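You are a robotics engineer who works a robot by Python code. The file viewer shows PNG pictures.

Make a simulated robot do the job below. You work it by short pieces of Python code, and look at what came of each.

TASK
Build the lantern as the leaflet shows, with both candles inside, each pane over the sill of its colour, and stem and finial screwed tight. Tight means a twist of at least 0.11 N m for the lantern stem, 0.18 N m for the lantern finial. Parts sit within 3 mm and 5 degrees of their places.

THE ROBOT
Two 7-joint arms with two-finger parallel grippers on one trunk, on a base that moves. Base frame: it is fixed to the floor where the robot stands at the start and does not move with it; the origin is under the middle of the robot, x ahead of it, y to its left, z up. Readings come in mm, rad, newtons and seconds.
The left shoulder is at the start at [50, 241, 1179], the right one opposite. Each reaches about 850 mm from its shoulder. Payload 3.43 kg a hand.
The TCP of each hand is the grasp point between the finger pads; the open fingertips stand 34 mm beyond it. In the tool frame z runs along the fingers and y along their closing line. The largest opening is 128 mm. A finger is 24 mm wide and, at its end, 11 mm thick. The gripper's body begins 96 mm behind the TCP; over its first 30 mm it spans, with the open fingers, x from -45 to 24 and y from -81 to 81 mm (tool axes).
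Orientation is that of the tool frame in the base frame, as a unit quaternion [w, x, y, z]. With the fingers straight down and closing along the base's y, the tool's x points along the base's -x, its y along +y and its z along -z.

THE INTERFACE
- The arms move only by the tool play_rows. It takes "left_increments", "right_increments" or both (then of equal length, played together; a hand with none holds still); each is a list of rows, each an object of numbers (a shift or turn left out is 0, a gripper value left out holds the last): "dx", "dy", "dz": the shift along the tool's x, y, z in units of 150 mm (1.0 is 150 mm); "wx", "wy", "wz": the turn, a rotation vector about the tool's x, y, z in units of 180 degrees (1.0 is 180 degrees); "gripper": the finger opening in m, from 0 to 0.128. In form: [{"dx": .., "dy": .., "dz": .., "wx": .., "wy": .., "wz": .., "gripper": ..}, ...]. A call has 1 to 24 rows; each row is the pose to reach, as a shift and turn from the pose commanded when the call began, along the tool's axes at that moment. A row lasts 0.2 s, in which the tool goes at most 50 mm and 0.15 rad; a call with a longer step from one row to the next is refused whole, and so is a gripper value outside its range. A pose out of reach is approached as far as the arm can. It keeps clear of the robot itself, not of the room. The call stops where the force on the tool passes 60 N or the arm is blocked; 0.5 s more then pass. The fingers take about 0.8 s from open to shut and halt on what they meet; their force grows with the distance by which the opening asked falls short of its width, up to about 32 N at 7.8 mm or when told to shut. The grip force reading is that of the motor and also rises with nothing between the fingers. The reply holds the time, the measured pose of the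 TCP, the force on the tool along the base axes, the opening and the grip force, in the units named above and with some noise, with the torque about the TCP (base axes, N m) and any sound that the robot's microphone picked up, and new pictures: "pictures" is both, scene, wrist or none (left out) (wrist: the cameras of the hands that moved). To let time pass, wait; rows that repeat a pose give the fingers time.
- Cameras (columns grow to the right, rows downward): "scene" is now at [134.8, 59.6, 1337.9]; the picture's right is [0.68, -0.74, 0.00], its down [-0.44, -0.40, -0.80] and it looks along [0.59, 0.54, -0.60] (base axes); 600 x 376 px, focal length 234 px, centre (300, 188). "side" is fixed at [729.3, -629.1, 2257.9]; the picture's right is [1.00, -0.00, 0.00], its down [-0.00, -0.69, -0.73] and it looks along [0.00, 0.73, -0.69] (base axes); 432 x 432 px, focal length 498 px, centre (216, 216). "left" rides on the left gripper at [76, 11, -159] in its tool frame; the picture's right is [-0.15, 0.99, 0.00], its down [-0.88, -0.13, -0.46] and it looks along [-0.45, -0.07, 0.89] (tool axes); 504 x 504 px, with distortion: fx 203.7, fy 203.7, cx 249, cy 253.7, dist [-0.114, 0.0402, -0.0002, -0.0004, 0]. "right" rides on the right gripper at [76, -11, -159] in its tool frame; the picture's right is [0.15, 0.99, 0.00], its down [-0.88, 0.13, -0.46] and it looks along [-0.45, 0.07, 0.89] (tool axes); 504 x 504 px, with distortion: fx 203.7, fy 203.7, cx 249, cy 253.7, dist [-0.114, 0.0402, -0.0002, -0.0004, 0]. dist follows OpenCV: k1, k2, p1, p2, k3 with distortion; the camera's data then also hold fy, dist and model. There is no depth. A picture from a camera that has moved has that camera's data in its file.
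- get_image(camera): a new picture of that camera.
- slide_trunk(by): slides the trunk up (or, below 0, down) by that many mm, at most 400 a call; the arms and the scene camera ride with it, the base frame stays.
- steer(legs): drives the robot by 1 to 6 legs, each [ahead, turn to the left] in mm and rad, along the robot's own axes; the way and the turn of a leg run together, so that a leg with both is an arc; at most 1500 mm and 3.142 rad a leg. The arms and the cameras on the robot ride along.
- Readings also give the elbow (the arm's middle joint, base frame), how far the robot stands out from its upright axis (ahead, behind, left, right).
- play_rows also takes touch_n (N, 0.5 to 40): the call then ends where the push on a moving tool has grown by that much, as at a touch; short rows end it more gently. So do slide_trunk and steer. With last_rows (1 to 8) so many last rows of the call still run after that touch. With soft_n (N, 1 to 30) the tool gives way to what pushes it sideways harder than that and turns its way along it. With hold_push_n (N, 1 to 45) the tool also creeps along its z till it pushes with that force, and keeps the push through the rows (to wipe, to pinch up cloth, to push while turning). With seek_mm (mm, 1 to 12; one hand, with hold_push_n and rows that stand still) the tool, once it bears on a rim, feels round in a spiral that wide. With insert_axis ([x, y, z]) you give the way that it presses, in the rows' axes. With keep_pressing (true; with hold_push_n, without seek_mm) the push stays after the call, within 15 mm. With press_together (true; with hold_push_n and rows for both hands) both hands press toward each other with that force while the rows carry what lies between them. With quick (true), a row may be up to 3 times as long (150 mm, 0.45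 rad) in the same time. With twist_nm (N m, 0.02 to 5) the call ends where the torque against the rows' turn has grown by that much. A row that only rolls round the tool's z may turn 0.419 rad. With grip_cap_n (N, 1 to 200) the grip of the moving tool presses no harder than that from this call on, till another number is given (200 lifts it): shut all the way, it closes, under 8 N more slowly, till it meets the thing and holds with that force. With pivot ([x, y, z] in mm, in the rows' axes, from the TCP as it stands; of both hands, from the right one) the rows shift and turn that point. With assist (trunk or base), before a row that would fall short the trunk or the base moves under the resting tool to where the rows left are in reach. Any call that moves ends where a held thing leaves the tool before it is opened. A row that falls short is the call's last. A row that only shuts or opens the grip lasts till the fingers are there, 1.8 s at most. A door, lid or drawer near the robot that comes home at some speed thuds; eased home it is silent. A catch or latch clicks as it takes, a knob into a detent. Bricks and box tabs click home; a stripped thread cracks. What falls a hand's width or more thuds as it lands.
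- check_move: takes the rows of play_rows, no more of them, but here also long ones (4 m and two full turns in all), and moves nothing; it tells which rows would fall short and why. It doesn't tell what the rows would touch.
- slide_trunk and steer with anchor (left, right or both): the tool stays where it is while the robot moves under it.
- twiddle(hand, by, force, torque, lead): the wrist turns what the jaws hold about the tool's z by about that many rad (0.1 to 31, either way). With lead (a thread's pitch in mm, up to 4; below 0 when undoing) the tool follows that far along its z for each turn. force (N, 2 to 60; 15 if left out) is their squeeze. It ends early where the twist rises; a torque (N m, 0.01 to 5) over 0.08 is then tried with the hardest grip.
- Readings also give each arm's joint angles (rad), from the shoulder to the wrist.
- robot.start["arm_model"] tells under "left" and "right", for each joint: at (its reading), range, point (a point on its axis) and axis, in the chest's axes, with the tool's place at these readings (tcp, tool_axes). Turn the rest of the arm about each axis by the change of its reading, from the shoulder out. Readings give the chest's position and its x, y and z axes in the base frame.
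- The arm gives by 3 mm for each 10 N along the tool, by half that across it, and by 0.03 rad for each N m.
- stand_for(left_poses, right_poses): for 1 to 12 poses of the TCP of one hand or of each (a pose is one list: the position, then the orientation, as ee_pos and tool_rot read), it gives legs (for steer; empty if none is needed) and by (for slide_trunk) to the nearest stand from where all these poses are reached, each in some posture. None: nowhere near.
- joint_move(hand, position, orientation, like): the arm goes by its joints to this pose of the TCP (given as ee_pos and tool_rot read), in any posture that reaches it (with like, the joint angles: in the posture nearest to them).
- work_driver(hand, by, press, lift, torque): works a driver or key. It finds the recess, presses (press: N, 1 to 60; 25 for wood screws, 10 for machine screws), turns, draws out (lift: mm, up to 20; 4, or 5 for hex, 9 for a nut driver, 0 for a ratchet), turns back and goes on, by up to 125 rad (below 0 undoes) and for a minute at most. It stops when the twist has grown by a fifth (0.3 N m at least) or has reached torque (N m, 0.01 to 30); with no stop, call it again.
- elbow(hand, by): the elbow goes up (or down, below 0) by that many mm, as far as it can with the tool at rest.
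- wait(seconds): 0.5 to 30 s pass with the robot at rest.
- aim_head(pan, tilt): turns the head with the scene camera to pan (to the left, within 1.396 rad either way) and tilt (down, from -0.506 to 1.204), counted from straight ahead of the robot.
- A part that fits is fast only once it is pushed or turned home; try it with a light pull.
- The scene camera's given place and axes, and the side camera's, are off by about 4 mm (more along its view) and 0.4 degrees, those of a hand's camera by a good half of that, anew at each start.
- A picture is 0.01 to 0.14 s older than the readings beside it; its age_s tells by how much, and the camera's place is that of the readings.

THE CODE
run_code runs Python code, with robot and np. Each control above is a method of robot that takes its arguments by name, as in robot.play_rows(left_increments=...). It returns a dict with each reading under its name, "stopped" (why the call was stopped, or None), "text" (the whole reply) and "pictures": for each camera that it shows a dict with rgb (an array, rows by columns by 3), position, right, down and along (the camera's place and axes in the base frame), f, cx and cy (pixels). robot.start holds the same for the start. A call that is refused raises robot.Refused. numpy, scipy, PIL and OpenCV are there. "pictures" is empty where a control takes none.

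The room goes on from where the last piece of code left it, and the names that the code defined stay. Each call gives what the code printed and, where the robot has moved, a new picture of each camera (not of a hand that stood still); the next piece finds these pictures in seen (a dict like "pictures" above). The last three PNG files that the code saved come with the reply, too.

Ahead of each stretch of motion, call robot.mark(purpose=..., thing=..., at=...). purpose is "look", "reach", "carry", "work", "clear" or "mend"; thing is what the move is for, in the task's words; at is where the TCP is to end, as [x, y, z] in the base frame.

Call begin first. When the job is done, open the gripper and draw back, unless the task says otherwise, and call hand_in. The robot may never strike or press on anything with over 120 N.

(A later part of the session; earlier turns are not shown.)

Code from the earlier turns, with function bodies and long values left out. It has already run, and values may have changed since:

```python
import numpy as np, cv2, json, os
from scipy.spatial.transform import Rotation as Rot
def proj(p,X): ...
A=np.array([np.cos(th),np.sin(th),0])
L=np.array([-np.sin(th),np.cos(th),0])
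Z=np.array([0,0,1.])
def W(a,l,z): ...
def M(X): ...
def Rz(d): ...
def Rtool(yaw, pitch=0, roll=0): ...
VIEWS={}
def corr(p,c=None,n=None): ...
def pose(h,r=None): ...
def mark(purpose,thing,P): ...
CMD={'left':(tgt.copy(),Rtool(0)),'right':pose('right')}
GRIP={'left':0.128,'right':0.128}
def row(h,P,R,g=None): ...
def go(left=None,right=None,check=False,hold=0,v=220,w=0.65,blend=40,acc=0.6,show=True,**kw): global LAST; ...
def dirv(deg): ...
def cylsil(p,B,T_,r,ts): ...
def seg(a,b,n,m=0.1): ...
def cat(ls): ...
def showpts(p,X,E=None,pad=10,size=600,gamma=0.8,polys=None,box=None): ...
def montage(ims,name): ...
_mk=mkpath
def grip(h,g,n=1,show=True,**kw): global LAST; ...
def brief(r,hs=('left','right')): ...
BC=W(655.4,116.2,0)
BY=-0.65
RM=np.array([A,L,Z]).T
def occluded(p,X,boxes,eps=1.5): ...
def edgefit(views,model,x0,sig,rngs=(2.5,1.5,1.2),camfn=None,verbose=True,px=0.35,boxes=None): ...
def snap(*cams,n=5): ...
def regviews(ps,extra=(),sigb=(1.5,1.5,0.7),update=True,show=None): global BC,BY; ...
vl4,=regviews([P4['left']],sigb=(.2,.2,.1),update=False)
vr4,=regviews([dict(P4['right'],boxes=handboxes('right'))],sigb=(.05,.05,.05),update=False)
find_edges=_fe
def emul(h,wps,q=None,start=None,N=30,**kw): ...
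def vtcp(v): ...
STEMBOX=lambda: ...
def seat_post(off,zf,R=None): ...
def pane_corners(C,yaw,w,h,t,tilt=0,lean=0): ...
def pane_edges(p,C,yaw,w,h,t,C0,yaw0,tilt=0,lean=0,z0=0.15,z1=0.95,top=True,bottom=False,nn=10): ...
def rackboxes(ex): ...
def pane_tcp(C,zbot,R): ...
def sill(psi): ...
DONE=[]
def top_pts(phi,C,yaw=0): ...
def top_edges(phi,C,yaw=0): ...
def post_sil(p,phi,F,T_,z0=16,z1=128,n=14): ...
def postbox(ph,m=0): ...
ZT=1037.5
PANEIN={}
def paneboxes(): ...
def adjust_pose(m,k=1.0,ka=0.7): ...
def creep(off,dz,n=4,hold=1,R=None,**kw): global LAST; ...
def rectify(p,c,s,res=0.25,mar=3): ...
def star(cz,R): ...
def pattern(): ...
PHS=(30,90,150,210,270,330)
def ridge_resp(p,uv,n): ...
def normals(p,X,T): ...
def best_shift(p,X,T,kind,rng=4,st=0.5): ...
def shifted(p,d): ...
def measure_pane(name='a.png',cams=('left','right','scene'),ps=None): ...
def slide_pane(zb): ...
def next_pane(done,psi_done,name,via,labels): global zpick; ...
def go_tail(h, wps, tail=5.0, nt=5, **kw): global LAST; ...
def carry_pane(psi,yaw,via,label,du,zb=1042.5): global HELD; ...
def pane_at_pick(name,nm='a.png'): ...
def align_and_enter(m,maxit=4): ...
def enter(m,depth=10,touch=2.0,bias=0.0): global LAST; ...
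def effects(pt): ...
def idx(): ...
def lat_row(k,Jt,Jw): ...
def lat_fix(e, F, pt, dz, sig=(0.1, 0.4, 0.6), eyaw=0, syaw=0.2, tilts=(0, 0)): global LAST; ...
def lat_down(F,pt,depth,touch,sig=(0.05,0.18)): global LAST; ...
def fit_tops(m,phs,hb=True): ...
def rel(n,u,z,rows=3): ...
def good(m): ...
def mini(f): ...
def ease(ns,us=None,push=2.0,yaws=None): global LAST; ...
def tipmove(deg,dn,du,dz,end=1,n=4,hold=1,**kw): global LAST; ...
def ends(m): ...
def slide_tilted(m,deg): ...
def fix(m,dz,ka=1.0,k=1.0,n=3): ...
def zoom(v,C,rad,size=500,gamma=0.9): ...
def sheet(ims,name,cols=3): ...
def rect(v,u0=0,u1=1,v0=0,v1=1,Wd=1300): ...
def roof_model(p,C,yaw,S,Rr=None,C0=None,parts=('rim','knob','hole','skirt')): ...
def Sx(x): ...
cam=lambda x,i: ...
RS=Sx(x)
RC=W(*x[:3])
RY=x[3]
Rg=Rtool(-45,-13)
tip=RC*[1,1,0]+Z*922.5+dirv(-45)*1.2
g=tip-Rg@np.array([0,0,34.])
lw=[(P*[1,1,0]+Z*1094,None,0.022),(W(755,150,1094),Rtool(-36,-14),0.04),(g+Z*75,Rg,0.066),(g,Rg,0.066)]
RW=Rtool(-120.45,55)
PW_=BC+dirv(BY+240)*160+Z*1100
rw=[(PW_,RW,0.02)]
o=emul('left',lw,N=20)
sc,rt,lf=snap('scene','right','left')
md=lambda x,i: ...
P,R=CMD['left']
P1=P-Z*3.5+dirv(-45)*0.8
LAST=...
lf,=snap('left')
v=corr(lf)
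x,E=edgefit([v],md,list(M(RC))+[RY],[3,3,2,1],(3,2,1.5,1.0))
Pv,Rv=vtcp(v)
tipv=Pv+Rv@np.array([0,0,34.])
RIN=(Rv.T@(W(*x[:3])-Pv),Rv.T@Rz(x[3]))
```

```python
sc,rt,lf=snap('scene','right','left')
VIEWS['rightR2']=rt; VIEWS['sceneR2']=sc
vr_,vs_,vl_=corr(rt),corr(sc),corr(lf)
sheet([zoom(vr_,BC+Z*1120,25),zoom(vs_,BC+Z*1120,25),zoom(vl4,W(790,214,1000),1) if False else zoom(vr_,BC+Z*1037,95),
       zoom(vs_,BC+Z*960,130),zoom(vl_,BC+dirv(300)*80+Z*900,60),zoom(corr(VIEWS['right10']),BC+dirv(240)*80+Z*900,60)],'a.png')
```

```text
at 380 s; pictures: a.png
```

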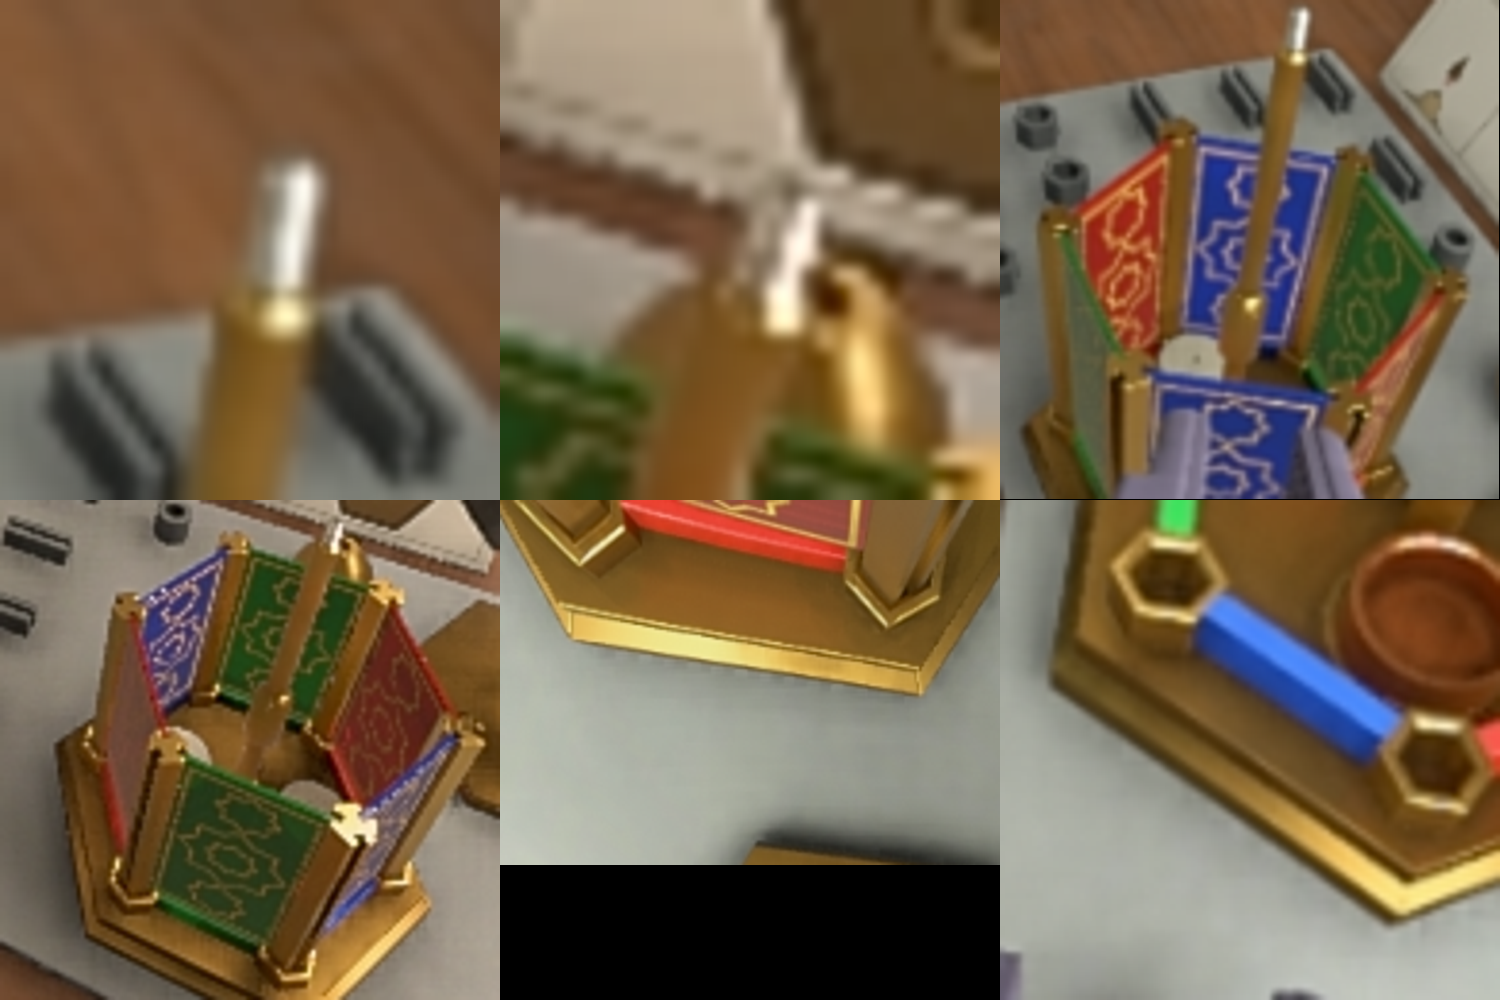

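```python
def hexring(C,yaw,R,z,cam,n=8,facing=-2,m=0.08):
    ls=[]
    for k in range(6):
        nrm=dirv(60+60*k); d=cam-(BC+nrm*R*0.866+Z*z)
        if d@nrm/np.linalg.norm(d)>facing:
            ls.append(seg(C+dirv(yaw+30+60*k)*R+Z*z,C+dirv(yaw+90+60*k)*R+Z*z,n,m))
    return ls
vb=regviews([VIEWS['right10'],VIEWS['right4'],VIEWS['right8']],update=False)
vb=vb+[corr(VIEWS['leftR2'])]
mdb=lambda x,i: cat(hexring(BC,BY,x[0],905.8,vb[i]['position'],facing=0.2)+hexring(BC,BY,x[1],x[2],vb[i]['position'],facing=0.2))
camb=lambda x,i: vb[i] if i<3 else corr(vb[i],np.zeros(6),x[3:9])
x,E=edgefit(vb,mdb,[96,104,889]+[0]*6,[3,3,4,1,1,1,1.5,1.5,1.5],(3,2,1.2,1.0),camb,9)
montage([showpts(camb(x,i),mdb(x,i)[0],E[i],5,600) for i in (0,1,3)],'a.png')
```

```text
fit [655.95 117.06  -0.69] +- [0.54 0.53 0.11] n/med [(151, 0.25), (142, 0.24), (138, 0.26)]
  view shifts [[0.3, -0.1, 0.3, -0.0, -0.1, 0.3], [-0.9, -0.6, 0.0, 0.6, -0.7, -0.2], [0.0, 1.1, 0.3, -0.8, 0.2, -0.2]]
Traceback (most recent call last):
  File "code133", line 13, in <module>
    x,E=edgefit(vb,mdb,[96,104,889]+[0]*6,[3,3,4,1,1,1,1.5,1.5,1.5],(3,2,1.2,1.0),camb,9)
        ~~~~~~~^^^^^^^^^^^^^^^^^^^^^^^^^^^^^^^^^^^^^^^^^^^^^^^^^^^^^^^^^^^^^^^^^^^^^^^^^^
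  File "code29", line 28, in edgefit
    X,T=model(x,i); e,n,w=find_edges(cam(x,i),X,T,rng)
        ~~~~~^^^^^
  File "code133", line 11, in <lambda>
    mdb=lambda x,i: cat(hexring(BC,BY,x[0],905.8,vb[i]['position'],facing=0.2)+hexring(BC,BY,x[1],x[2],vb[i]['position'],facing=0.2))
                    ~~~^^^^^^^^^^^^^^^^^^^^^^^^^^^^^^^^^^^^^^^^^^^^^^^^^^^^^^^^^^^^^^^^^^^^^^^^^^^^^^^^^^^^^^^^^^^^^^^^^^^^^^^^^^^^^^
  File "code25", line 42, in cat
    def cat(ls): return np.vstack([l[0] for l in ls]),np.vstack([l[1] for l in ls])
                        ~~~~~~~~~^^^^^^^^^^^^^^^^^^^^
ValueError: need at least one array to concatenate
at 380 s; pictures: none, as the robot has not moved
```

```python
Cb=[W(655.95,117.06,0)]*3+[BC]; Yb=[-0.69]*3+[BY]
mdb=lambda x,i: cat(hexring(Cb[i],Yb[i],x[0],905.8,vb[i]['position'],facing=0.0)+hexring(Cb[i],Yb[i],x[1],x[2],vb[i]['position'],facing=0.0))
for v in vb: print(M(v['position']))
x,E=edgefit(vb,mdb,[96,104,889]+[0]*6,[3,3,4,1,1,1,1.5,1.5,1.5],(3,2,1.2,1.0),camb,9)
montage([showpts(camb(x,i),mdb(x,i)[0],E[i],5,600) for i in (0,1,3)],'a.png')
```

```text
[ 576.41 -102.72 1124.77]
[ 570.27    2.66 1121.97]
[ 647.31 -104.39 1115.61]
[ 727.27   41.91 1089.38]
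fit [ 98.12 104.19 889.07  -0.03   0.15   0.14  -0.09   0.25  -0.27] +- [0.2  0.31 0.73 0.99 0.75 0.75 1.45 1.44 1.44] n/med [(25, 0.12), (13, 0.11), (32, 0.13), (16, 0.12)]
at 380 s; pictures: a.png
```

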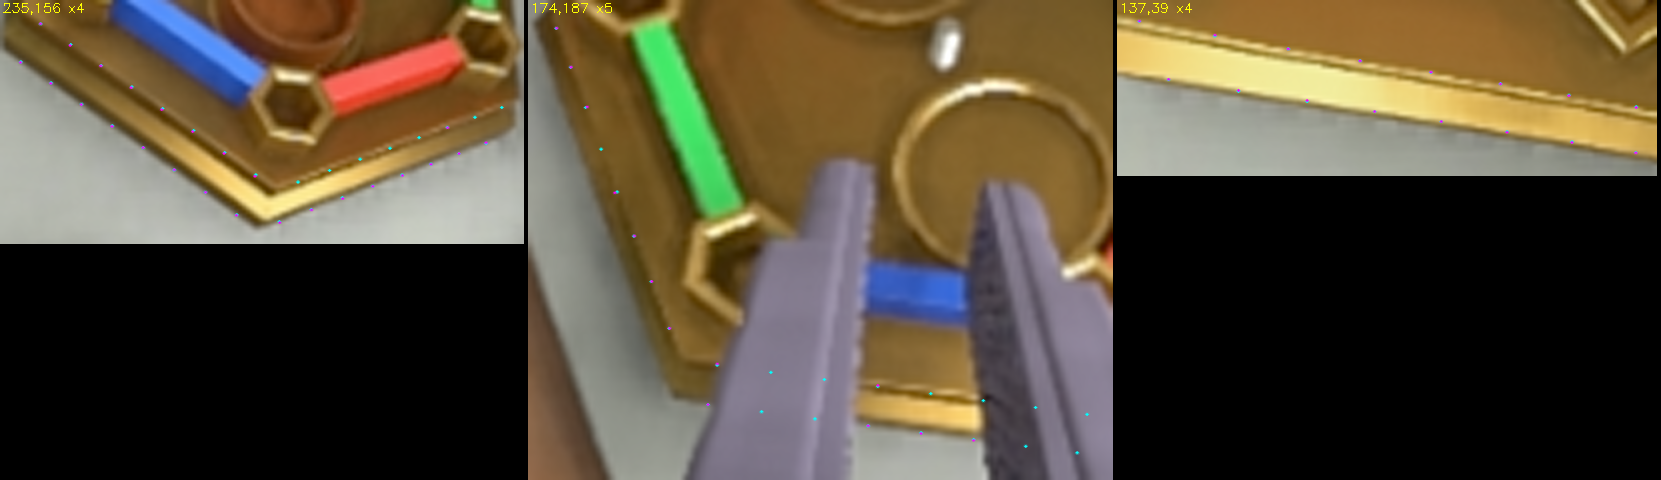

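```python
from scipy.optimize import least_squares
def hex_block(cam,X,C,yaw,R,zs):
    oc=np.zeros(len(X),bool)
    for z in zs:
        t=(z-cam[2])/(X[:,2]-cam[2]+1e-9)
        Q=cam+(X-cam)*t[:,None]-C
        ins=np.all([Q@dirv(yaw+60*k)<R*0.866+1.5 for k in range(6)],0)
        oc|=ins&(t>0)&(t<0.995)
    return oc
LANT=dict(stem=np.zeros(2),posts=np.zeros(12),ztip=1127.5)
def tiltR(t): return Rot.from_rotvec((A*t[0]+L*t[1])*np.pi/180).as_matrix()
def jointfit(ps,roof=None,rsig=(2,2,2,1,1,1),name='a.png',extra=None,ex0=(),exsig=(),exbox=(),ssig=0.5,psig=0.35,rngs=(2.5,1.5,1.1,0.9),bsig=(0.6,0.6,0.3),showz=(1000,1190),exblock=None,ztsig=0.01):
    vs=[corr(p) for p in ps]; n=len(vs)
    r0=list(roof) if roof is not None else [0]*6
    x0=np.array(list(M(BC)[:2])+[BY]+list(LANT['stem'])+list(LANT['posts'])+r0+[LANT['ztip']]+[0]*6*n+list(ex0),float)
    sig=np.array(list(bsig)+[ssig]*2+[psig]*12+list(rsig)+[ztsig]+[1,1,1,1.5,1.5,1.5]*n+list(exsig),float)
    cam=lambda x,i: corr(vs[i],np.zeros(6),x[24+6*i:30+6*i])
    def groups(x,i):
        v=vs[i]; C=W(x[0],x[1],0); yaw=x[2]; G=[]
        G.append(('base',)+cat(hexring(C,yaw,98.3,905.8,v['position'],facing=0.0)+hexring(C,yaw,104.2,889.1,v['position'],facing=0.0,n=10)+[seg(C+Z*500,C+Z*501,1)]))
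        for k,ph in enumerate(PHS):
            F=C+dirv(yaw+ph)*75+Z*905.8; T_=F+Z*(ZT-905.8)+W(x[5+2*k],x[6+2*k],0)
            G.append((k,)+top_edges(ph,T_,yaw-BY))
            G.append((k,)+post_sil(v,ph,F,T_,n=10))
        B=C+Z*905.8; T_=C+W(x[3],x[4],1127.5)
        G.append(('stem',)+cylsil(v,B,T_,4.75,np.linspace(0.55,0.92,14)))
        G.append(('stem',)+cylsil(v,B,T_,3.0,np.linspace(0.96,0.99,3)))
        if roof is not None:
            G.append(('roof',)+roof_model(v,W(*x[17:20]),x[20],RS,tiltR(x[21:23]),C0=W(*r0[:3])))
        if extra is not None:
            G.append(('ex',)+extra(v,x[24+6*n:],x))
        return G
    masks=[]
    for i,v in enumerate(vs):
        ms=[]
        for t,X,T in groups(x0,i):
            bx=list(v.get('boxes',[]))
            if t not in ('roof','ex'):
                bx+=paneboxes()+[postbox(q,0.5) for j,q in enumerate(PHS) if j!=t]+(STEMBOX()[:1] if t!='stem' else [])+list(exbox)
            elif t=='roof': bx+=list(exbox)
            oc=occluded(v,X,bx)
            if roof is not None and t not in ('roof','ex'):
                oc|=hex_block(v['position'],X,W(r0[0],r0[1],0),r0[3],RS['R'],[r0[2]-RS['hr'],r0[2]-RS['hb']])
                oc|=hex_block(v['position'],X,W(r0[0],r0[1],0),r0[3],26,[r0[2],r0[2]-13])
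                oc|=(X[:,2]>r0[2]-RS['hb'])&(X[:,2]<r0[2]+1)&(np.linalg.norm((X-W(*r0[:3]))[:,:2],axis=1)<95)
                if t=='stem' and np.linalg.norm(W(r0[0],r0[1],0)-BC)<10:
                    oc=np.where(X[:,2]>r0[2]+1.5,occluded(v,X,bx),oc)
            uv=proj(v,X); H,W_=v['rgb'].shape[:2]
            ms.append(~oc&(uv[:,0]>5)&(uv[:,0]<W_-5)&(uv[:,1]>5)&(uv[:,1]<H-5)&((X-v['position'])@v['along']>20)&(X[:,2]>800))
        masks.append(np.concatenate(ms))
    def md(x,i):
        G=groups(x,i); X=np.vstack([g[1] for g in G]); T=np.vstack([g[2] for g in G])
        return X[masks[i]],T[masks[i]]
    x=x0.copy()
    for rng in rngs:
        E=[find_edges(cam(x,i),*md(x,i),rng) for i in range(n)]
        def f(x,raw=False):
            out=[]
            for i in range(n):
                e,nn,w=E[i]; d=((proj(cam(x,i),md(x,i)[0])-e)*nn).sum(1)
                out.append(d[w>0] if raw else w*np.sign(d)*np.sqrt(np.log1p((d/0.3)**2)))
            return out if raw else np.concatenate(out+[(x-x0)/sig])
        s=least_squares(f,x,x_scale=sig,max_nfev=12); x=s.x
    cov=np.linalg.inv(s.jac.T@s.jac); sd=np.sqrt(np.diag(cov))
    print('base',x[:3].round(2),'stem lean',x[3:5].round(2),'+-',sd[3:5].round(2),'posts',x[5:17].round(1))
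    print(' n/med',[(len(d),round(float(np.median(np.abs(d))),2)) for d in f(x,True)],'cams',x[24:24+6*n].reshape(-1,6).round(1).tolist())
    out=dict(x=x,views=[cam(x,i) for i in range(n)],cov=cov,ex=x[24+6*n:],ps=ps,stem=x[:2]+x[3:5])
    if roof is not None:
        J=np.zeros((2,len(x))); J[0,[17,0,3]]=[1,-1,-1]; J[1,[18,1,4]]=[1,-1,-1]
        out['roof']=x[17:23]; out['off']=J@x
        print(' roof',x[17:23].round(2),'+-',sd[17:23].round(2),' knob-stem',(J@x).round(2),'+-',np.sqrt(np.diag(J@cov@J.T)).round(2),'yaw err %.2f'%(x[20]-x[2]))
    if len(ex0): print(' extra',out['ex'].round(2),'+-',sd[24+6*n:].round(2))
    if name: montage([showpts(cam(x,i),md(x,i)[0],E[i],5,600) for i in range(n)],name)
    return out
import time; t0=time.time()
j=jointfit([rt,sc,lf],ssig=1.5,psig=0.5); print(time.time()-t0)
```

```text
base [655.69 117.25  -0.55] stem lean [-0.17 -0.12] +- [0.29 0.25] posts [-0.1  0.3  0.2 -0.1  0.5  0.2 -0.2  0.2 -0.1  0.1  0.  -0.1]
 n/med [(227, 0.21), (306, 0.2), (20, 0.09)] cams [[-1.3, -0.3, -1.0, 0.4, -0.6, -0.8], [0.2, -0.4, 1.0, 0.6, -0.7, 0.4], [-0.5, 0.1, 0.5, 0.0, -0.1, -0.1]]
93.35929226875305
at 380 s; pictures: a.png
```

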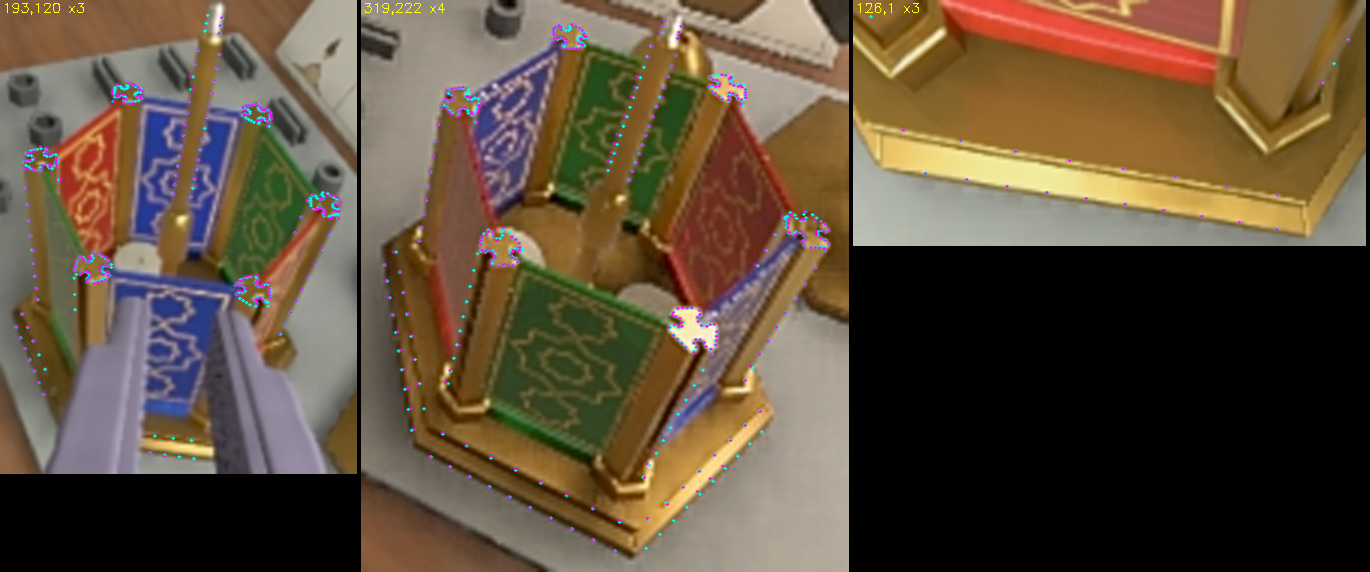

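```python
BC=W(j['x'][0],j['x'][1],0); BY=j['x'][2]; LANT['stem']=j['x'][3:5].copy(); LANT['posts']=j['x'][5:17].copy()
P,R=CMD['left']
K0=W(804.2,-50.1,931.7)
d=(BC+W(*LANT['stem'],0)-K0)*[1,1,0]; dn=np.linalg.norm(d)
up=1128.5+44.4-931.7
lw=[(P+Z*135,R),(P+d*(1-125/dn)+Z*(up+14),R),(P+d+Z*(up+14),R),(P+d+Z*up,R)]
o=emul('left',lw,N=20); print(max(a[3] for a in o),min(a[1][2] for a in o),o[-1][0])
mark('carry','roof',P+d+Z*(up-97))
go_tail('left',lw,v=150,blend=[50,40,10])
sc,rt,lf=snap('scene','right','left')
```

```text
4.760379480023772e-13 1218.8350512609331 [ 1.97  0.67 -1.42  1.89  1.84 -1.68  0.79]
t 384.4 stopped: None
  left [ 652.13  123.93 1194.9 ] ypr [-45.6  -12.95  -0.  ] w 42.6 gf 31.9 F [-0.18 -0.14 -2.3 ] T [-0.02 -0.    0.01] q [ 1.98  0.68 -1.42  1.89  1.86 -1.68  0.77]
at 384 s; pictures: scene, left, side
```

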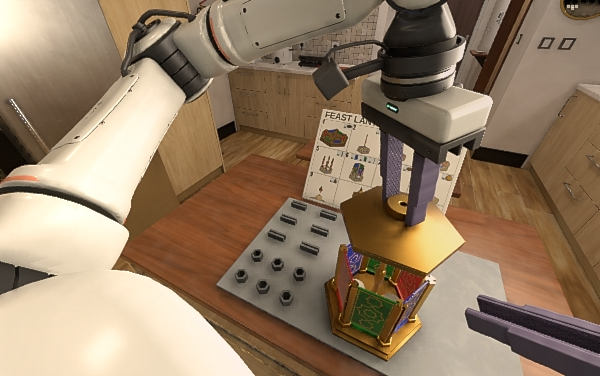

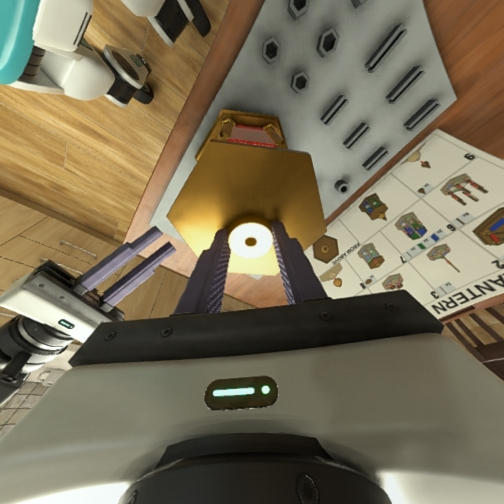

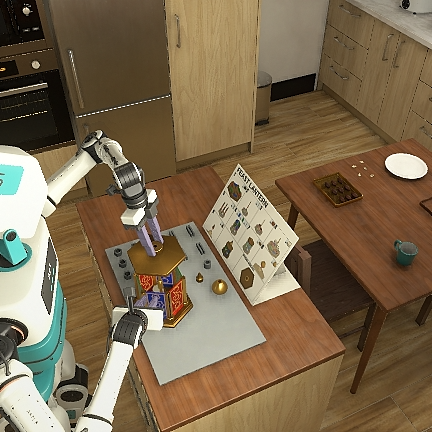

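```python
def jointfit(ps,roof=None,rsig=(2,2,2,1,1,1),name='a.png',extra=None,ex0=(),exsig=(),exbox=(),ssig=0.25,psig=0.3,rngs=(2.5,1.5,1.1,0.9),bsig=(0.6,0.6,0.3),showonly=None,size=600,exmask=None):
    vs=[corr(p) for p in ps]; n=len(vs)
    r0=list(roof) if roof is not None else [0]*6
    x0=np.array(list(M(BC)[:2])+[BY]+list(LANT['stem'])+list(LANT['posts'])+r0+[0]+[0]*6*n+list(ex0),float)
    sig=np.array(list(bsig)+[ssig]*2+[psig]*12+list(rsig)+[1]+[1,1,1,1.5,1.5,1.5]*n+list(exsig),float)
    cam=lambda x,i: corr(vs[i],np.zeros(6),x[24+6*i:30+6*i])
    def groups(x,i):
        v=vs[i]; C=W(x[0],x[1],0); yaw=x[2]; G=[]
        G.append(('base',)+cat(hexring(C,yaw,98.3,905.8,v['position'],facing=0.0)+hexring(C,yaw,104.2,889.1,v['position'],facing=0.0,n=10)+[seg(C+Z*500,C+Z*501,1)]))
        for k,ph in enumerate(PHS):
            F=C+dirv(yaw+ph)*75+Z*905.8; T_=F+Z*(ZT-905.8)+W(x[5+2*k],x[6+2*k],0)
            G.append((k,)+top_edges(ph,T_,yaw-BY))
            G.append((k,)+post_sil(v,ph,F,T_,n=10))
        B=C+Z*905.8; T_=C+W(x[3],x[4],1127.5)
        G.append(('stem',)+cylsil(v,B,T_,4.75,np.linspace(0.55,0.92,14)))
        G.append(('stem',)+cylsil(v,B,T_,3.0,np.linspace(0.96,0.99,3)))
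        if roof is not None:
            G.append(('roof',)+roof_model(v,W(*x[17:20]),x[20],RS,tiltR(x[21:23]),C0=W(*r0[:3])))
        if extra is not None:
            G.append(('ex',)+extra(v,x[24+6*n:]))
        return G
    masks=[];X0=[];T0=[];JX=[];tags=[]
    mi=[k for k in range(len(x0)) if k<23 or k>=24+6*n]
    for i,v in enumerate(vs):
        ms=[];tg=[]; G0=groups(x0,i)
        for t,X,T in G0:
            bx=list(v.get('boxes',[]))
            if t not in ('roof','ex'):
                bx+=paneboxes()+[postbox(q,0.5) for j_,q in enumerate(PHS) if j_!=t]+(STEMBOX()[:1] if t!='stem' else [])+list(exbox)
            elif t=='roof': bx+=list(exbox)
            oc=occluded(v,X,bx)
            if roof is not None and t not in ('roof','ex'):
                oc|=hex_block(v['position'],X,W(r0[0],r0[1],0),r0[3],RS['R'],[r0[2]-RS['hr'],r0[2]-RS['hb']])
                oc|=hex_block(v['position'],X,W(r0[0],r0[1],0),r0[3],26,[r0[2],r0[2]-13])
                oc|=(X[:,2]>r0[2]-RS['hb'])&(X[:,2]<r0[2]+1)&(np.linalg.norm((X-W(*r0[:3]))[:,:2],axis=1)<95)
                if t=='stem' and np.linalg.norm(W(r0[0],r0[1],0)-BC)<10:
                    oc=np.where(X[:,2]>r0[2]+1.5,occluded(v,X,bx),oc)
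            if t=='roof' and r0[2]<1127 and np.linalg.norm(W(r0[0],r0[1],0)-BC)<10:
                oc|=occluded(v,X,[(BC+Z*(r0[2]+1127.5)/2,RM,np.array([5.5,5.5,(1127.5-r0[2])/2]))],eps=0.2)
            if exmask is not None: oc|=exmask(t,v,X)
            uv=proj(v,X); H,W_=v['rgb'].shape[:2]
            ms.append(~oc&(uv[:,0]>5)&(uv[:,0]<W_-5)&(uv[:,1]>5)&(uv[:,1]<H-5)&((X-v['position'])@v['along']>20)&(X[:,2]>800))
            tg+=[str(t)]*len(X)
        mk=np.concatenate(ms); tags.append(np.array(tg)[mk])
        Xa=np.vstack([g[1] for g in G0])[mk]; X0.append(Xa); T0.append(np.vstack([g[2] for g in G0])[mk])
        J=np.zeros((len(Xa),3,len(x0)))
        for k in mi:
            xx=x0.copy(); xx[k]+=0.05
            J[:,:,k]=(np.vstack([g[1] for g in groups(xx,i)])[mk]-Xa)/0.05
        JX.append(J)
    md=lambda x,i:(X0[i]+JX[i]@(x-x0),T0[i])
    x=x0.copy()
    for rng in rngs:
        E=[find_edges(cam(x,i),*md(x,i),rng) for i in range(n)]
        def res(x): return np.concatenate([((proj(cam(x,i),md(x,i)[0])-E[i][0])*E[i][1]).sum(1) for i in range(n)])
        w=np.concatenate([e[2] for e in E]); d0=res(x)
        Jr=np.stack([(res(x+0.02*np.eye(len(x))[k])-d0)/0.02 for k in range(len(x))],1)
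        dx=np.zeros(len(x))
        for it in range(25):
            d=d0+Jr@dx; ww=w**2/(0.3**2+d**2)
            Hs=Jr.T@(Jr*ww[:,None])+np.diag(1/sig**2)
            dx=np.linalg.solve(Hs,-Jr.T@(ww*d0)-(x-x0)/sig**2)
        x=x+dx
    cov=np.linalg.inv(Hs); sd=np.sqrt(np.diag(cov)); d=res(x)
    print('base',x[:3].round(2),'stem lean',x[3:5].round(2),'posts',x[5:17].round(1))
    k0=0;rep=[]
    for i in range(n):
        di=d[k0:k0+len(X0[i])]; ok=E[i][2]>0; k0+=len(di)
        rep.append({t:(int((ok&s_).sum()),round(float(np.median(np.abs(di[ok&s_]))),2)) for t,s_ in [('fix',~np.isin(tags[i],['roof','ex'])),('roof',tags[i]=='roof'),('ex',tags[i]=='ex')] if (ok&s_).any()})
    print(' n/med',rep,'cams',x[24:24+6*n].reshape(-1,6).round(1).tolist())
    out=dict(x=x,views=[cam(x,i) for i in range(n)],cov=cov,ex=x[24+6*n:],ps=ps,stem=x[:2]+x[3:5])
    if roof is not None:
        J=np.zeros((2,len(x))); J[0,[17,0,3]]=[1,-1,-1]; J[1,[18,1,4]]=[1,-1,-1]
        out['roof']=x[17:23]; out['off']=J@x; out['ey']=x[20]-x[2]
        print(' roof',x[17:23].round(2),'+-',sd[17:23].round(2),' knob-stem',(J@x).round(2),'+-',np.sqrt(np.diag(J@cov@J.T)).round(2),'yaw err %.2f'%(x[20]-x[2]))
    if len(ex0): print(' extra',out['ex'].round(2),'+-',sd[24+6*n:].round(2))
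    if name:
        ims=[]
        for i in range(n):
            s_=np.ones(len(X0[i]),bool) if showonly is None else np.isin(tags[i],showonly)
            if s_.sum()>1: ims.append(showpts(cam(x,i),md(x,i)[0][s_],[e[s_] for e in E[i]],8,size))
        montage(ims,name)
    return out
def roof_guess(lf):
    Pv,Rv=vtcp(corr(lf)); K=Pv+Rv@RIN[0]; Rr=Rv@RIN[1]
    e=Rot.from_matrix(Rr); yaw=np.degrees(np.arctan2(Rr[1,0],Rr[0,0]))
    tv=np.cross(Z,Rr[:,2]); return list(M(K))+[yaw,np.degrees(tv@A),np.degrees(tv@L)]
t0=time.time(); g0=roof_guess(lf); print(np.round(g0,2))
j=jointfit([lf,rt,sc],roof=g0); print(time.time()-t0)
```

```text
[ 656.53  119.77 1173.72   -1.04    0.3     0.07]
base [655.91 116.99  -0.4 ] stem lean [-0.16 -0.17] posts [-0.1  0.3  0.3  0.1  0.6  0.3 -0.2  0.  -0.2  0.2  0.   0.1]
 n/med [{'fix': (59, 0.2), 'roof': (76, 0.15)}, {'fix': (160, 0.22), 'roof': (60, 0.2)}, {'fix': (186, 0.21), 'roof': (74, 0.19)}] cams [[-0.2, -0.3, 1.0, 2.8, -0.0, -0.8], [-1.6, -0.3, -0.7, 0.3, 1.0, -1.4], [-0.2, -0.5, 0.9, 0.8, 0.4, 0.2]]
 roof [ 656.24  119.44 1172.59   -0.85    0.53    0.01] +- [0.42 0.42 0.19 0.12 0.08 0.08]  knob-stem [0.49 2.61] +- [0.25 0.26] yaw err -0.46
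2.6311352252960205
at 384 s; pictures: a.png
```

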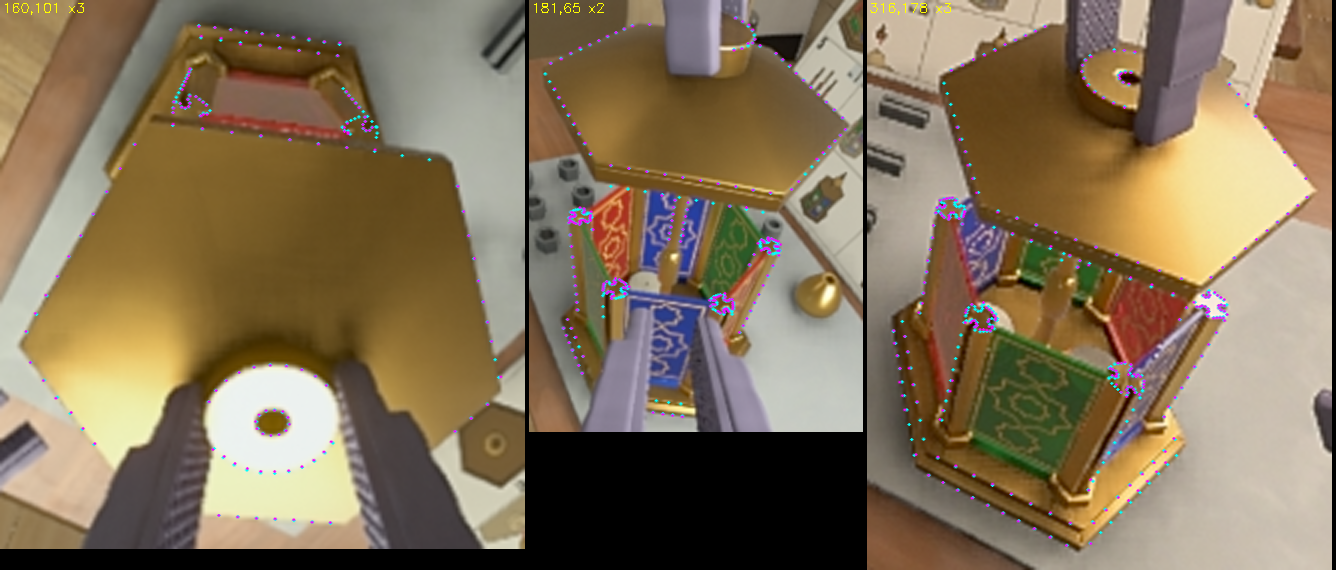

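```python
def roof_fix(j,dz,k=1.0,ka=1.0,n=3,hold=1,**kw):
    global LAST
    P,R=CMD['left']; K=P+R@RIN[0]
    r=j['roof']
    rv=-ka*np.radians(Z*j['ey']+A*r[4]+L*r[5])
    sh=-k*W(*j['off'],0)+Z*dz
    rows=[]
    for t in list(np.linspace(0,1,n+1)[1:])+[1]*hold:
        dR=Rot.from_rotvec(rv*t).as_matrix(); P1=K+dR@(P-K)+sh*t; R1=dR@R
        rows.append(row('left',P1,R1))
    LAST=robot.play_rows(left_increments=rows,**kw)
    CMD['left']=(P1,R1) if LAST['stopped'] is None else (pose('left')[0],R1)
    brief(LAST,('left',))
def roof_meas(**kw):
    global sc,rt,lf
    sc,rt,lf=snap('scene','right','left')
    return jointfit([lf,rt,sc],roof=roof_guess(lf),**kw)
roof_fix(j,-2,k=0.95)
j=roof_meas()
```

```text
t 385.3 stopped: None
  left [ 651.24  122.03 1194.8 ] ypr [-45.   -13.19  -0.15] w 42.6 gf 31.9 F [ 0.49 -0.12 -1.7 ] T [ 0.    0.   -0.01] q [ 1.98  0.68 -1.42  1.9   1.85 -1.67  0.78]
base [655.6  117.11  -0.46] stem lean [-0.14 -0.18] posts [-0.1  0.3  0.2  0.   0.2  0.3 -0.1 -0.1 -0.3  0.  -0.2  0.1]
 n/med [{'fix': (60, 0.24), 'roof': (73, 0.15)}, {'fix': (157, 0.22), 'roof': (65, 0.21)}, {'fix': (181, 0.24), 'roof': (77, 0.15)}] cams [[0.6, 1.3, 0.4, 1.4, -1.1, -0.5], [-1.9, 0.5, -0.8, 2.7, 0.8, -2.6], [-0.5, -1.3, 0.6, -1.5, 0.8, -0.7]]
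 roof [ 655.62  117.19 1171.64   -0.6    -0.21    0.09] +- [0.42 0.42 0.19 0.12 0.08 0.08]  knob-stem [0.16 0.26] +- [0.27 0.28] yaw err -0.14
at 385 s; pictures: scene, side, a.png
```

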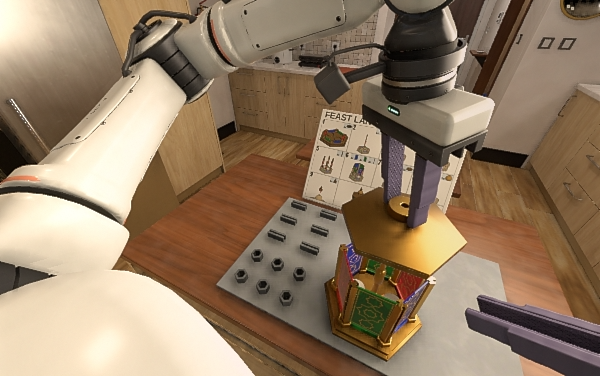

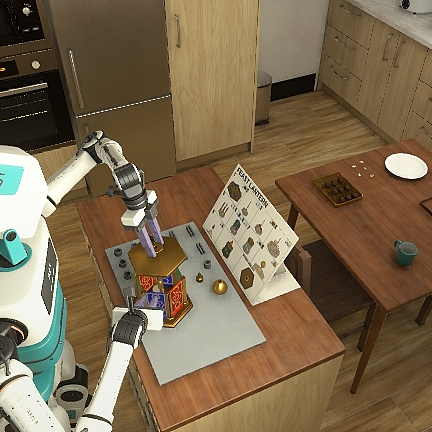

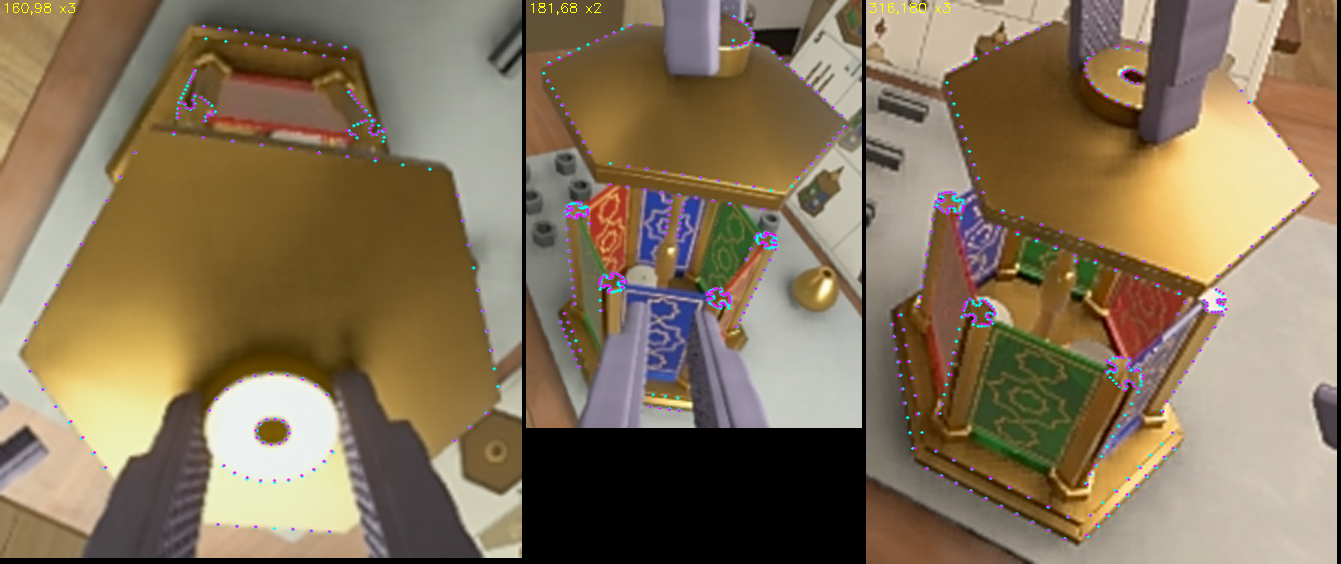

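```python
P,R=CMD['left']
dz=j['roof'][2]-1085.5
go(left=[(P-Z*dz,R)],v=24,acc=0.3,touch_n=4,hold=2)
j=roof_meas()
```

```text
t 389.9 stopped: None
  left [ 651.01  120.15 1107.8 ] ypr [-45.03 -13.3   -0.01] w 42.6 gf 31.9 F [ 2.07  1.35 -0.7 ] T [ 0.03 -0.06  0.03] q [ 1.84  0.73 -1.52  2.04  1.69 -1.52  0.84]
   left_mean force: [1.61, 1.58, -1.46] | right_mean force: [0.03, 0.33, -0.05]
base [655.55 117.19  -0.99] stem lean [-0.34 -0.24] posts [-0.1  0.3  0.2 -0.3  0.5  0.1 -0.1  0.5 -0.2 -0.1 -0.  -0. ]
 n/med [{'fix': (22, 0.22), 'roof': (63, 0.18)}, {'fix': (34, 0.13), 'roof': (53, 0.11)}, {'fix': (69, 0.23), 'roof': (69, 0.11)}] cams [[1.1, 0.3, 1.2, -0.1, -0.5, -1.5], [-1.5, 0.2, -1.0, 1.9, 0.2, -1.0], [-0.2, -1.4, -0.4, -0.8, 0.5, -0.9]]
 roof [ 655.03  116.27 1084.17   -0.34    0.18    0.01] +- [0.43 0.43 0.41 0.12 0.1  0.11]  knob-stem [-0.18 -0.67] +- [0.16 0.16] yaw err 0.65
at 390 s; pictures: scene, left, side, a.png
```

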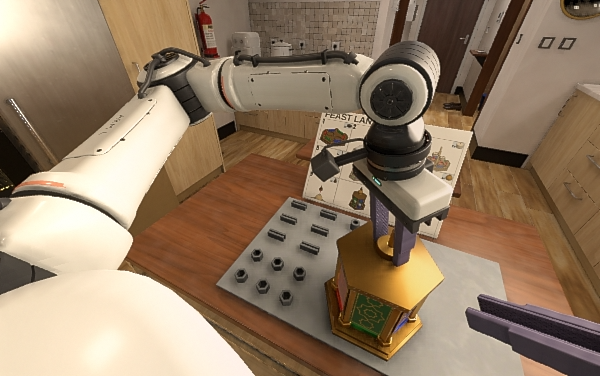

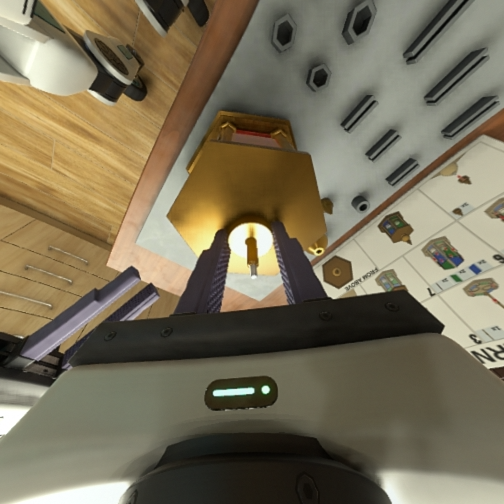

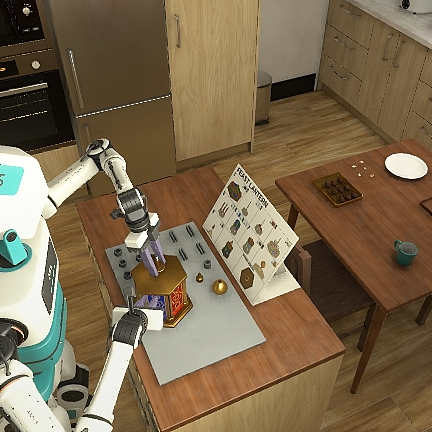

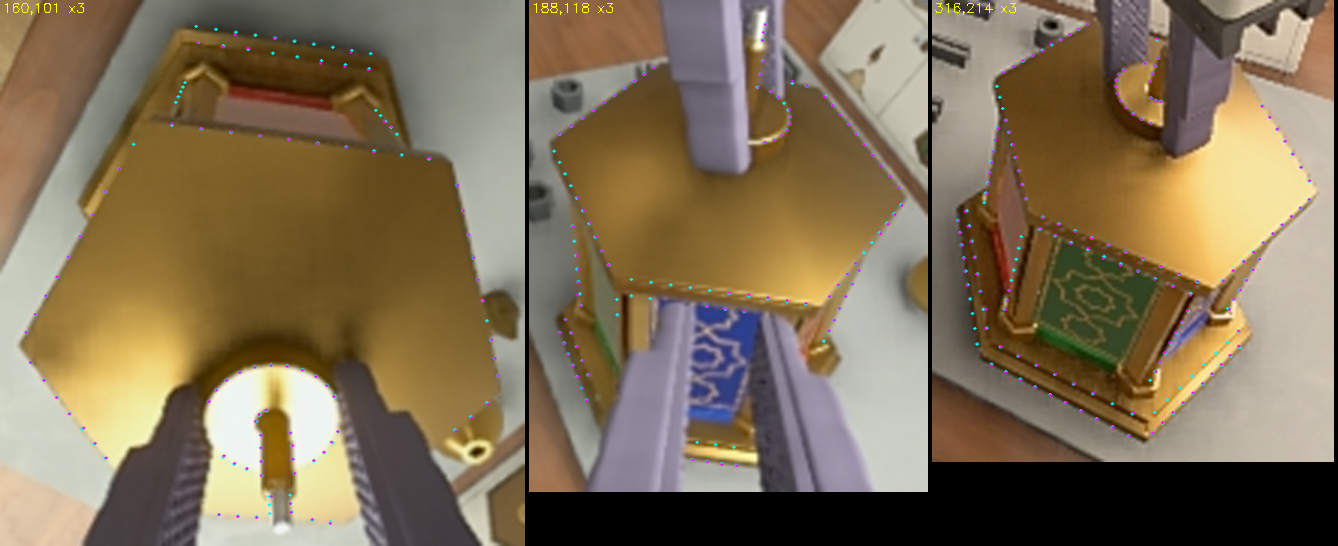

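```python
P,R=CMD['left']
P1=P+W(0.5,0.5,0)
pts=[P1-Z*0.3]+[P1-Z*z for z in np.arange(1.2,15,1.2)]
LAST=robot.play_rows(left_increments=[row('left',p_,R) for p_ in pts],touch_n=6)
CMD['left']=(pose('left')[0],R) if LAST['stopped'] else (pts[-1],R)
brief(LAST,('left',)); print(LAST.get('sound'))
j=roof_meas()
```

```text
t 393.3 stopped: stopped in row 13 (left hand): the force on the tool changed by as much as was asked; the commanded pose now lies on the row's line, as far along as the tool got
  left [ 652.56  121.08 1097.8 ] ypr [-45.   -13.19  -0.15] w 42.6 gf 31.5 F [-0.6   0.84 -1.5 ] T [ 0.02 -0.03  0.02] q [ 1.82  0.73 -1.53  2.05  1.66 -1.51  0.84]
   stopped in row 13 (left hand): the force on the tool changed by as much as was asked; the commanded pose now lies on the row's line, as far along as the tool got
None
base [655.63 117.36  -0.57] stem lean [-0.1 -0. ] posts [-0.1  0.3  0.2 -0.2  0.5  0.2 -0.2  0.2 -0.2 -0.  -0.1  0. ]
 n/med [{'fix': (24, 0.19), 'roof': (63, 0.15)}, {'fix': (37, 0.16), 'roof': (56, 0.15)}, {'fix': (71, 0.26), 'roof': (66, 0.11)}] cams [[-0.0, 0.8, 1.3, -0.5, 0.5, 0.1], [-1.4, -0.4, -0.5, 0.9, -0.8, -0.8], [-0.2, -1.0, -0.2, 0.4, 0.4, -0.1]]
 roof [ 656.49  117.24 1074.01   -0.39    0.38    0.17] +- [0.43 0.43 0.41 0.13 0.1  0.11]  knob-stem [ 0.96 -0.12] +- [0.16 0.16] yaw err 0.18
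at 393 s; pictures: scene, left, side, a.png
```

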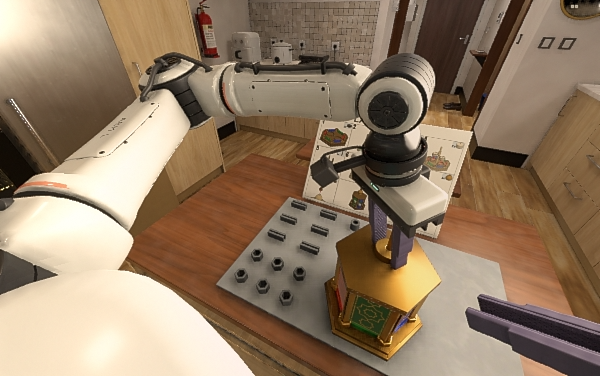

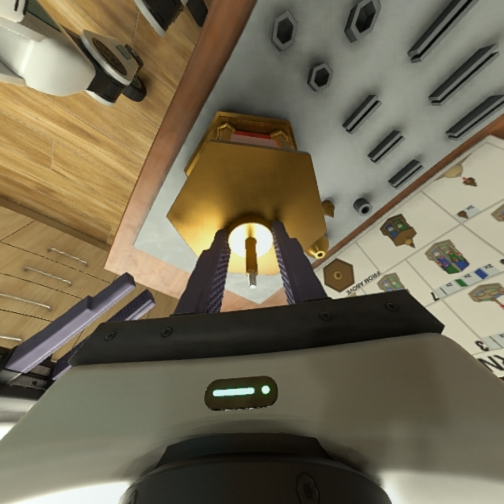

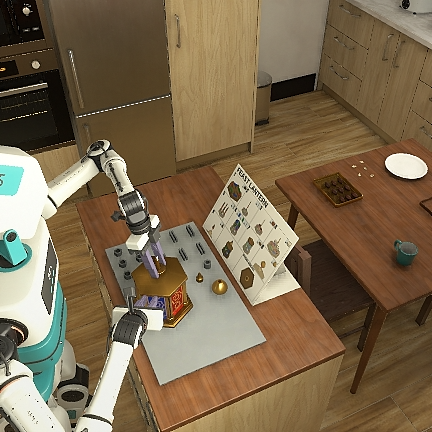

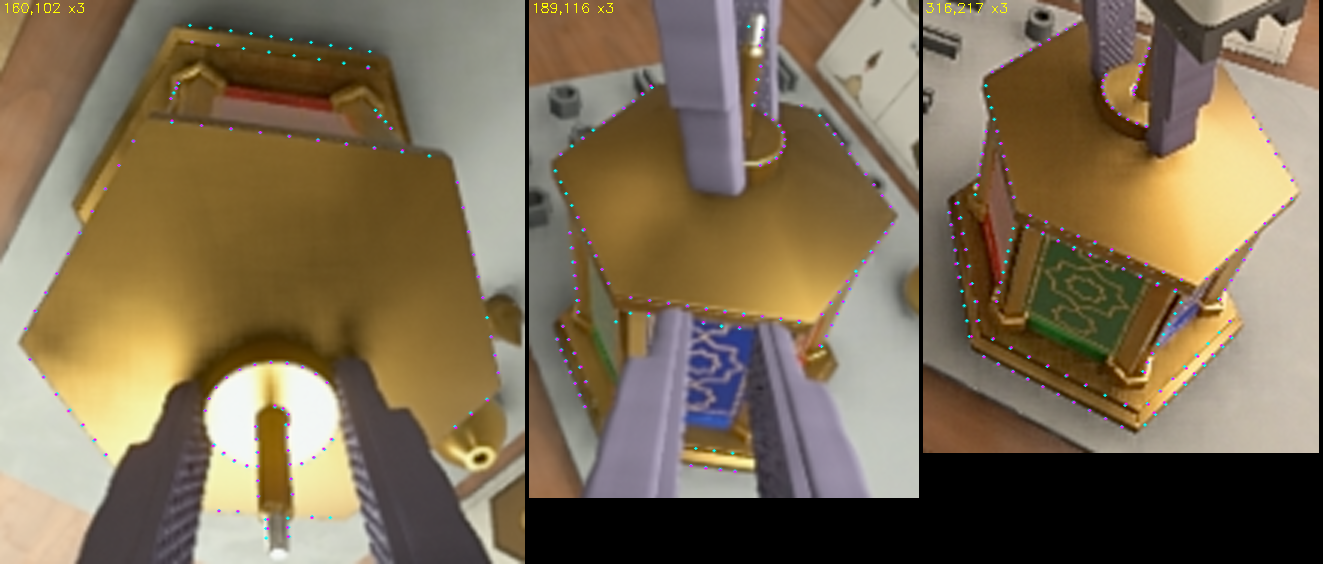

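```python
P,R=CMD['left']
mark('work','roof',P-Z*1)
z0=pose('left')[0][2]
LAST=robot.play_rows(left_increments=[row('left',P,R)]*6,hold_push_n=10,insert_axis=list(map(float,R.T@np.array([0,0,-1.]))))
brief(LAST,('left',)); print(LAST['text'][:200] if LAST['stopped'] else '', [k for k in LAST if 'sound' in k])
j=roof_meas(name=None)
DC=W(854.5,90,910); FC=W(810.6,160.3,905)
vv=[corr(VIEWS['leftR2']),corr(VIEWS['rightR2']),corr(VIEWS['left10']),corr(VIEWS['right8']),vl4,vr4]
sheet([zoom(v,DC,36,400) for v in vv]+[zoom(v,FC,30,400) for v in vv],'b.png',cols=4)
```

```text
t 394.6 stopped: None
  left [ 652.29  120.98 1097.6 ] ypr [-45.13 -13.78  -0.14] w 42.6 gf 31.5 F [0.89 0.24 7.1 ] T [-0.01 -0.07 -0.03] q [ 1.82  0.74 -1.53  2.05  1.66 -1.51  0.84]
   left_mean force: [-0.13, 0.73, 6.93] | right_mean force: [-0.05, -0.17, -0.24]
 []
base [655.87 117.34  -0.86] stem lean [-0.21 -0.22] posts [-0.1  0.3  0.2 -0.3  0.4  0.2 -0.1  0.5 -0.2 -0.1 -0.1 -0. ]
 n/med [{'fix': (32, 0.26), 'roof': (62, 0.13)}, {'fix': (35, 0.24), 'roof': (55, 0.18)}, {'fix': (72, 0.26), 'roof': (63, 0.09)}] cams [[-0.3, 0.1, 1.4, 0.4, -0.3, -0.5], [-1.2, -0.4, -0.6, 1.0, -0.1, -0.7], [-0.3, -1.4, -0.6, -0.2, 0.5, -1.3]]
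 roof [ 656.55  116.76 1074.16   -0.3     0.24    0.08] +- [0.43 0.43 0.41 0.13 0.1  0.11]  knob-stem [ 0.9  -0.36] +- [0.16 0.16] yaw err 0.57
at 395 s; pictures: scene, side, b.png
```

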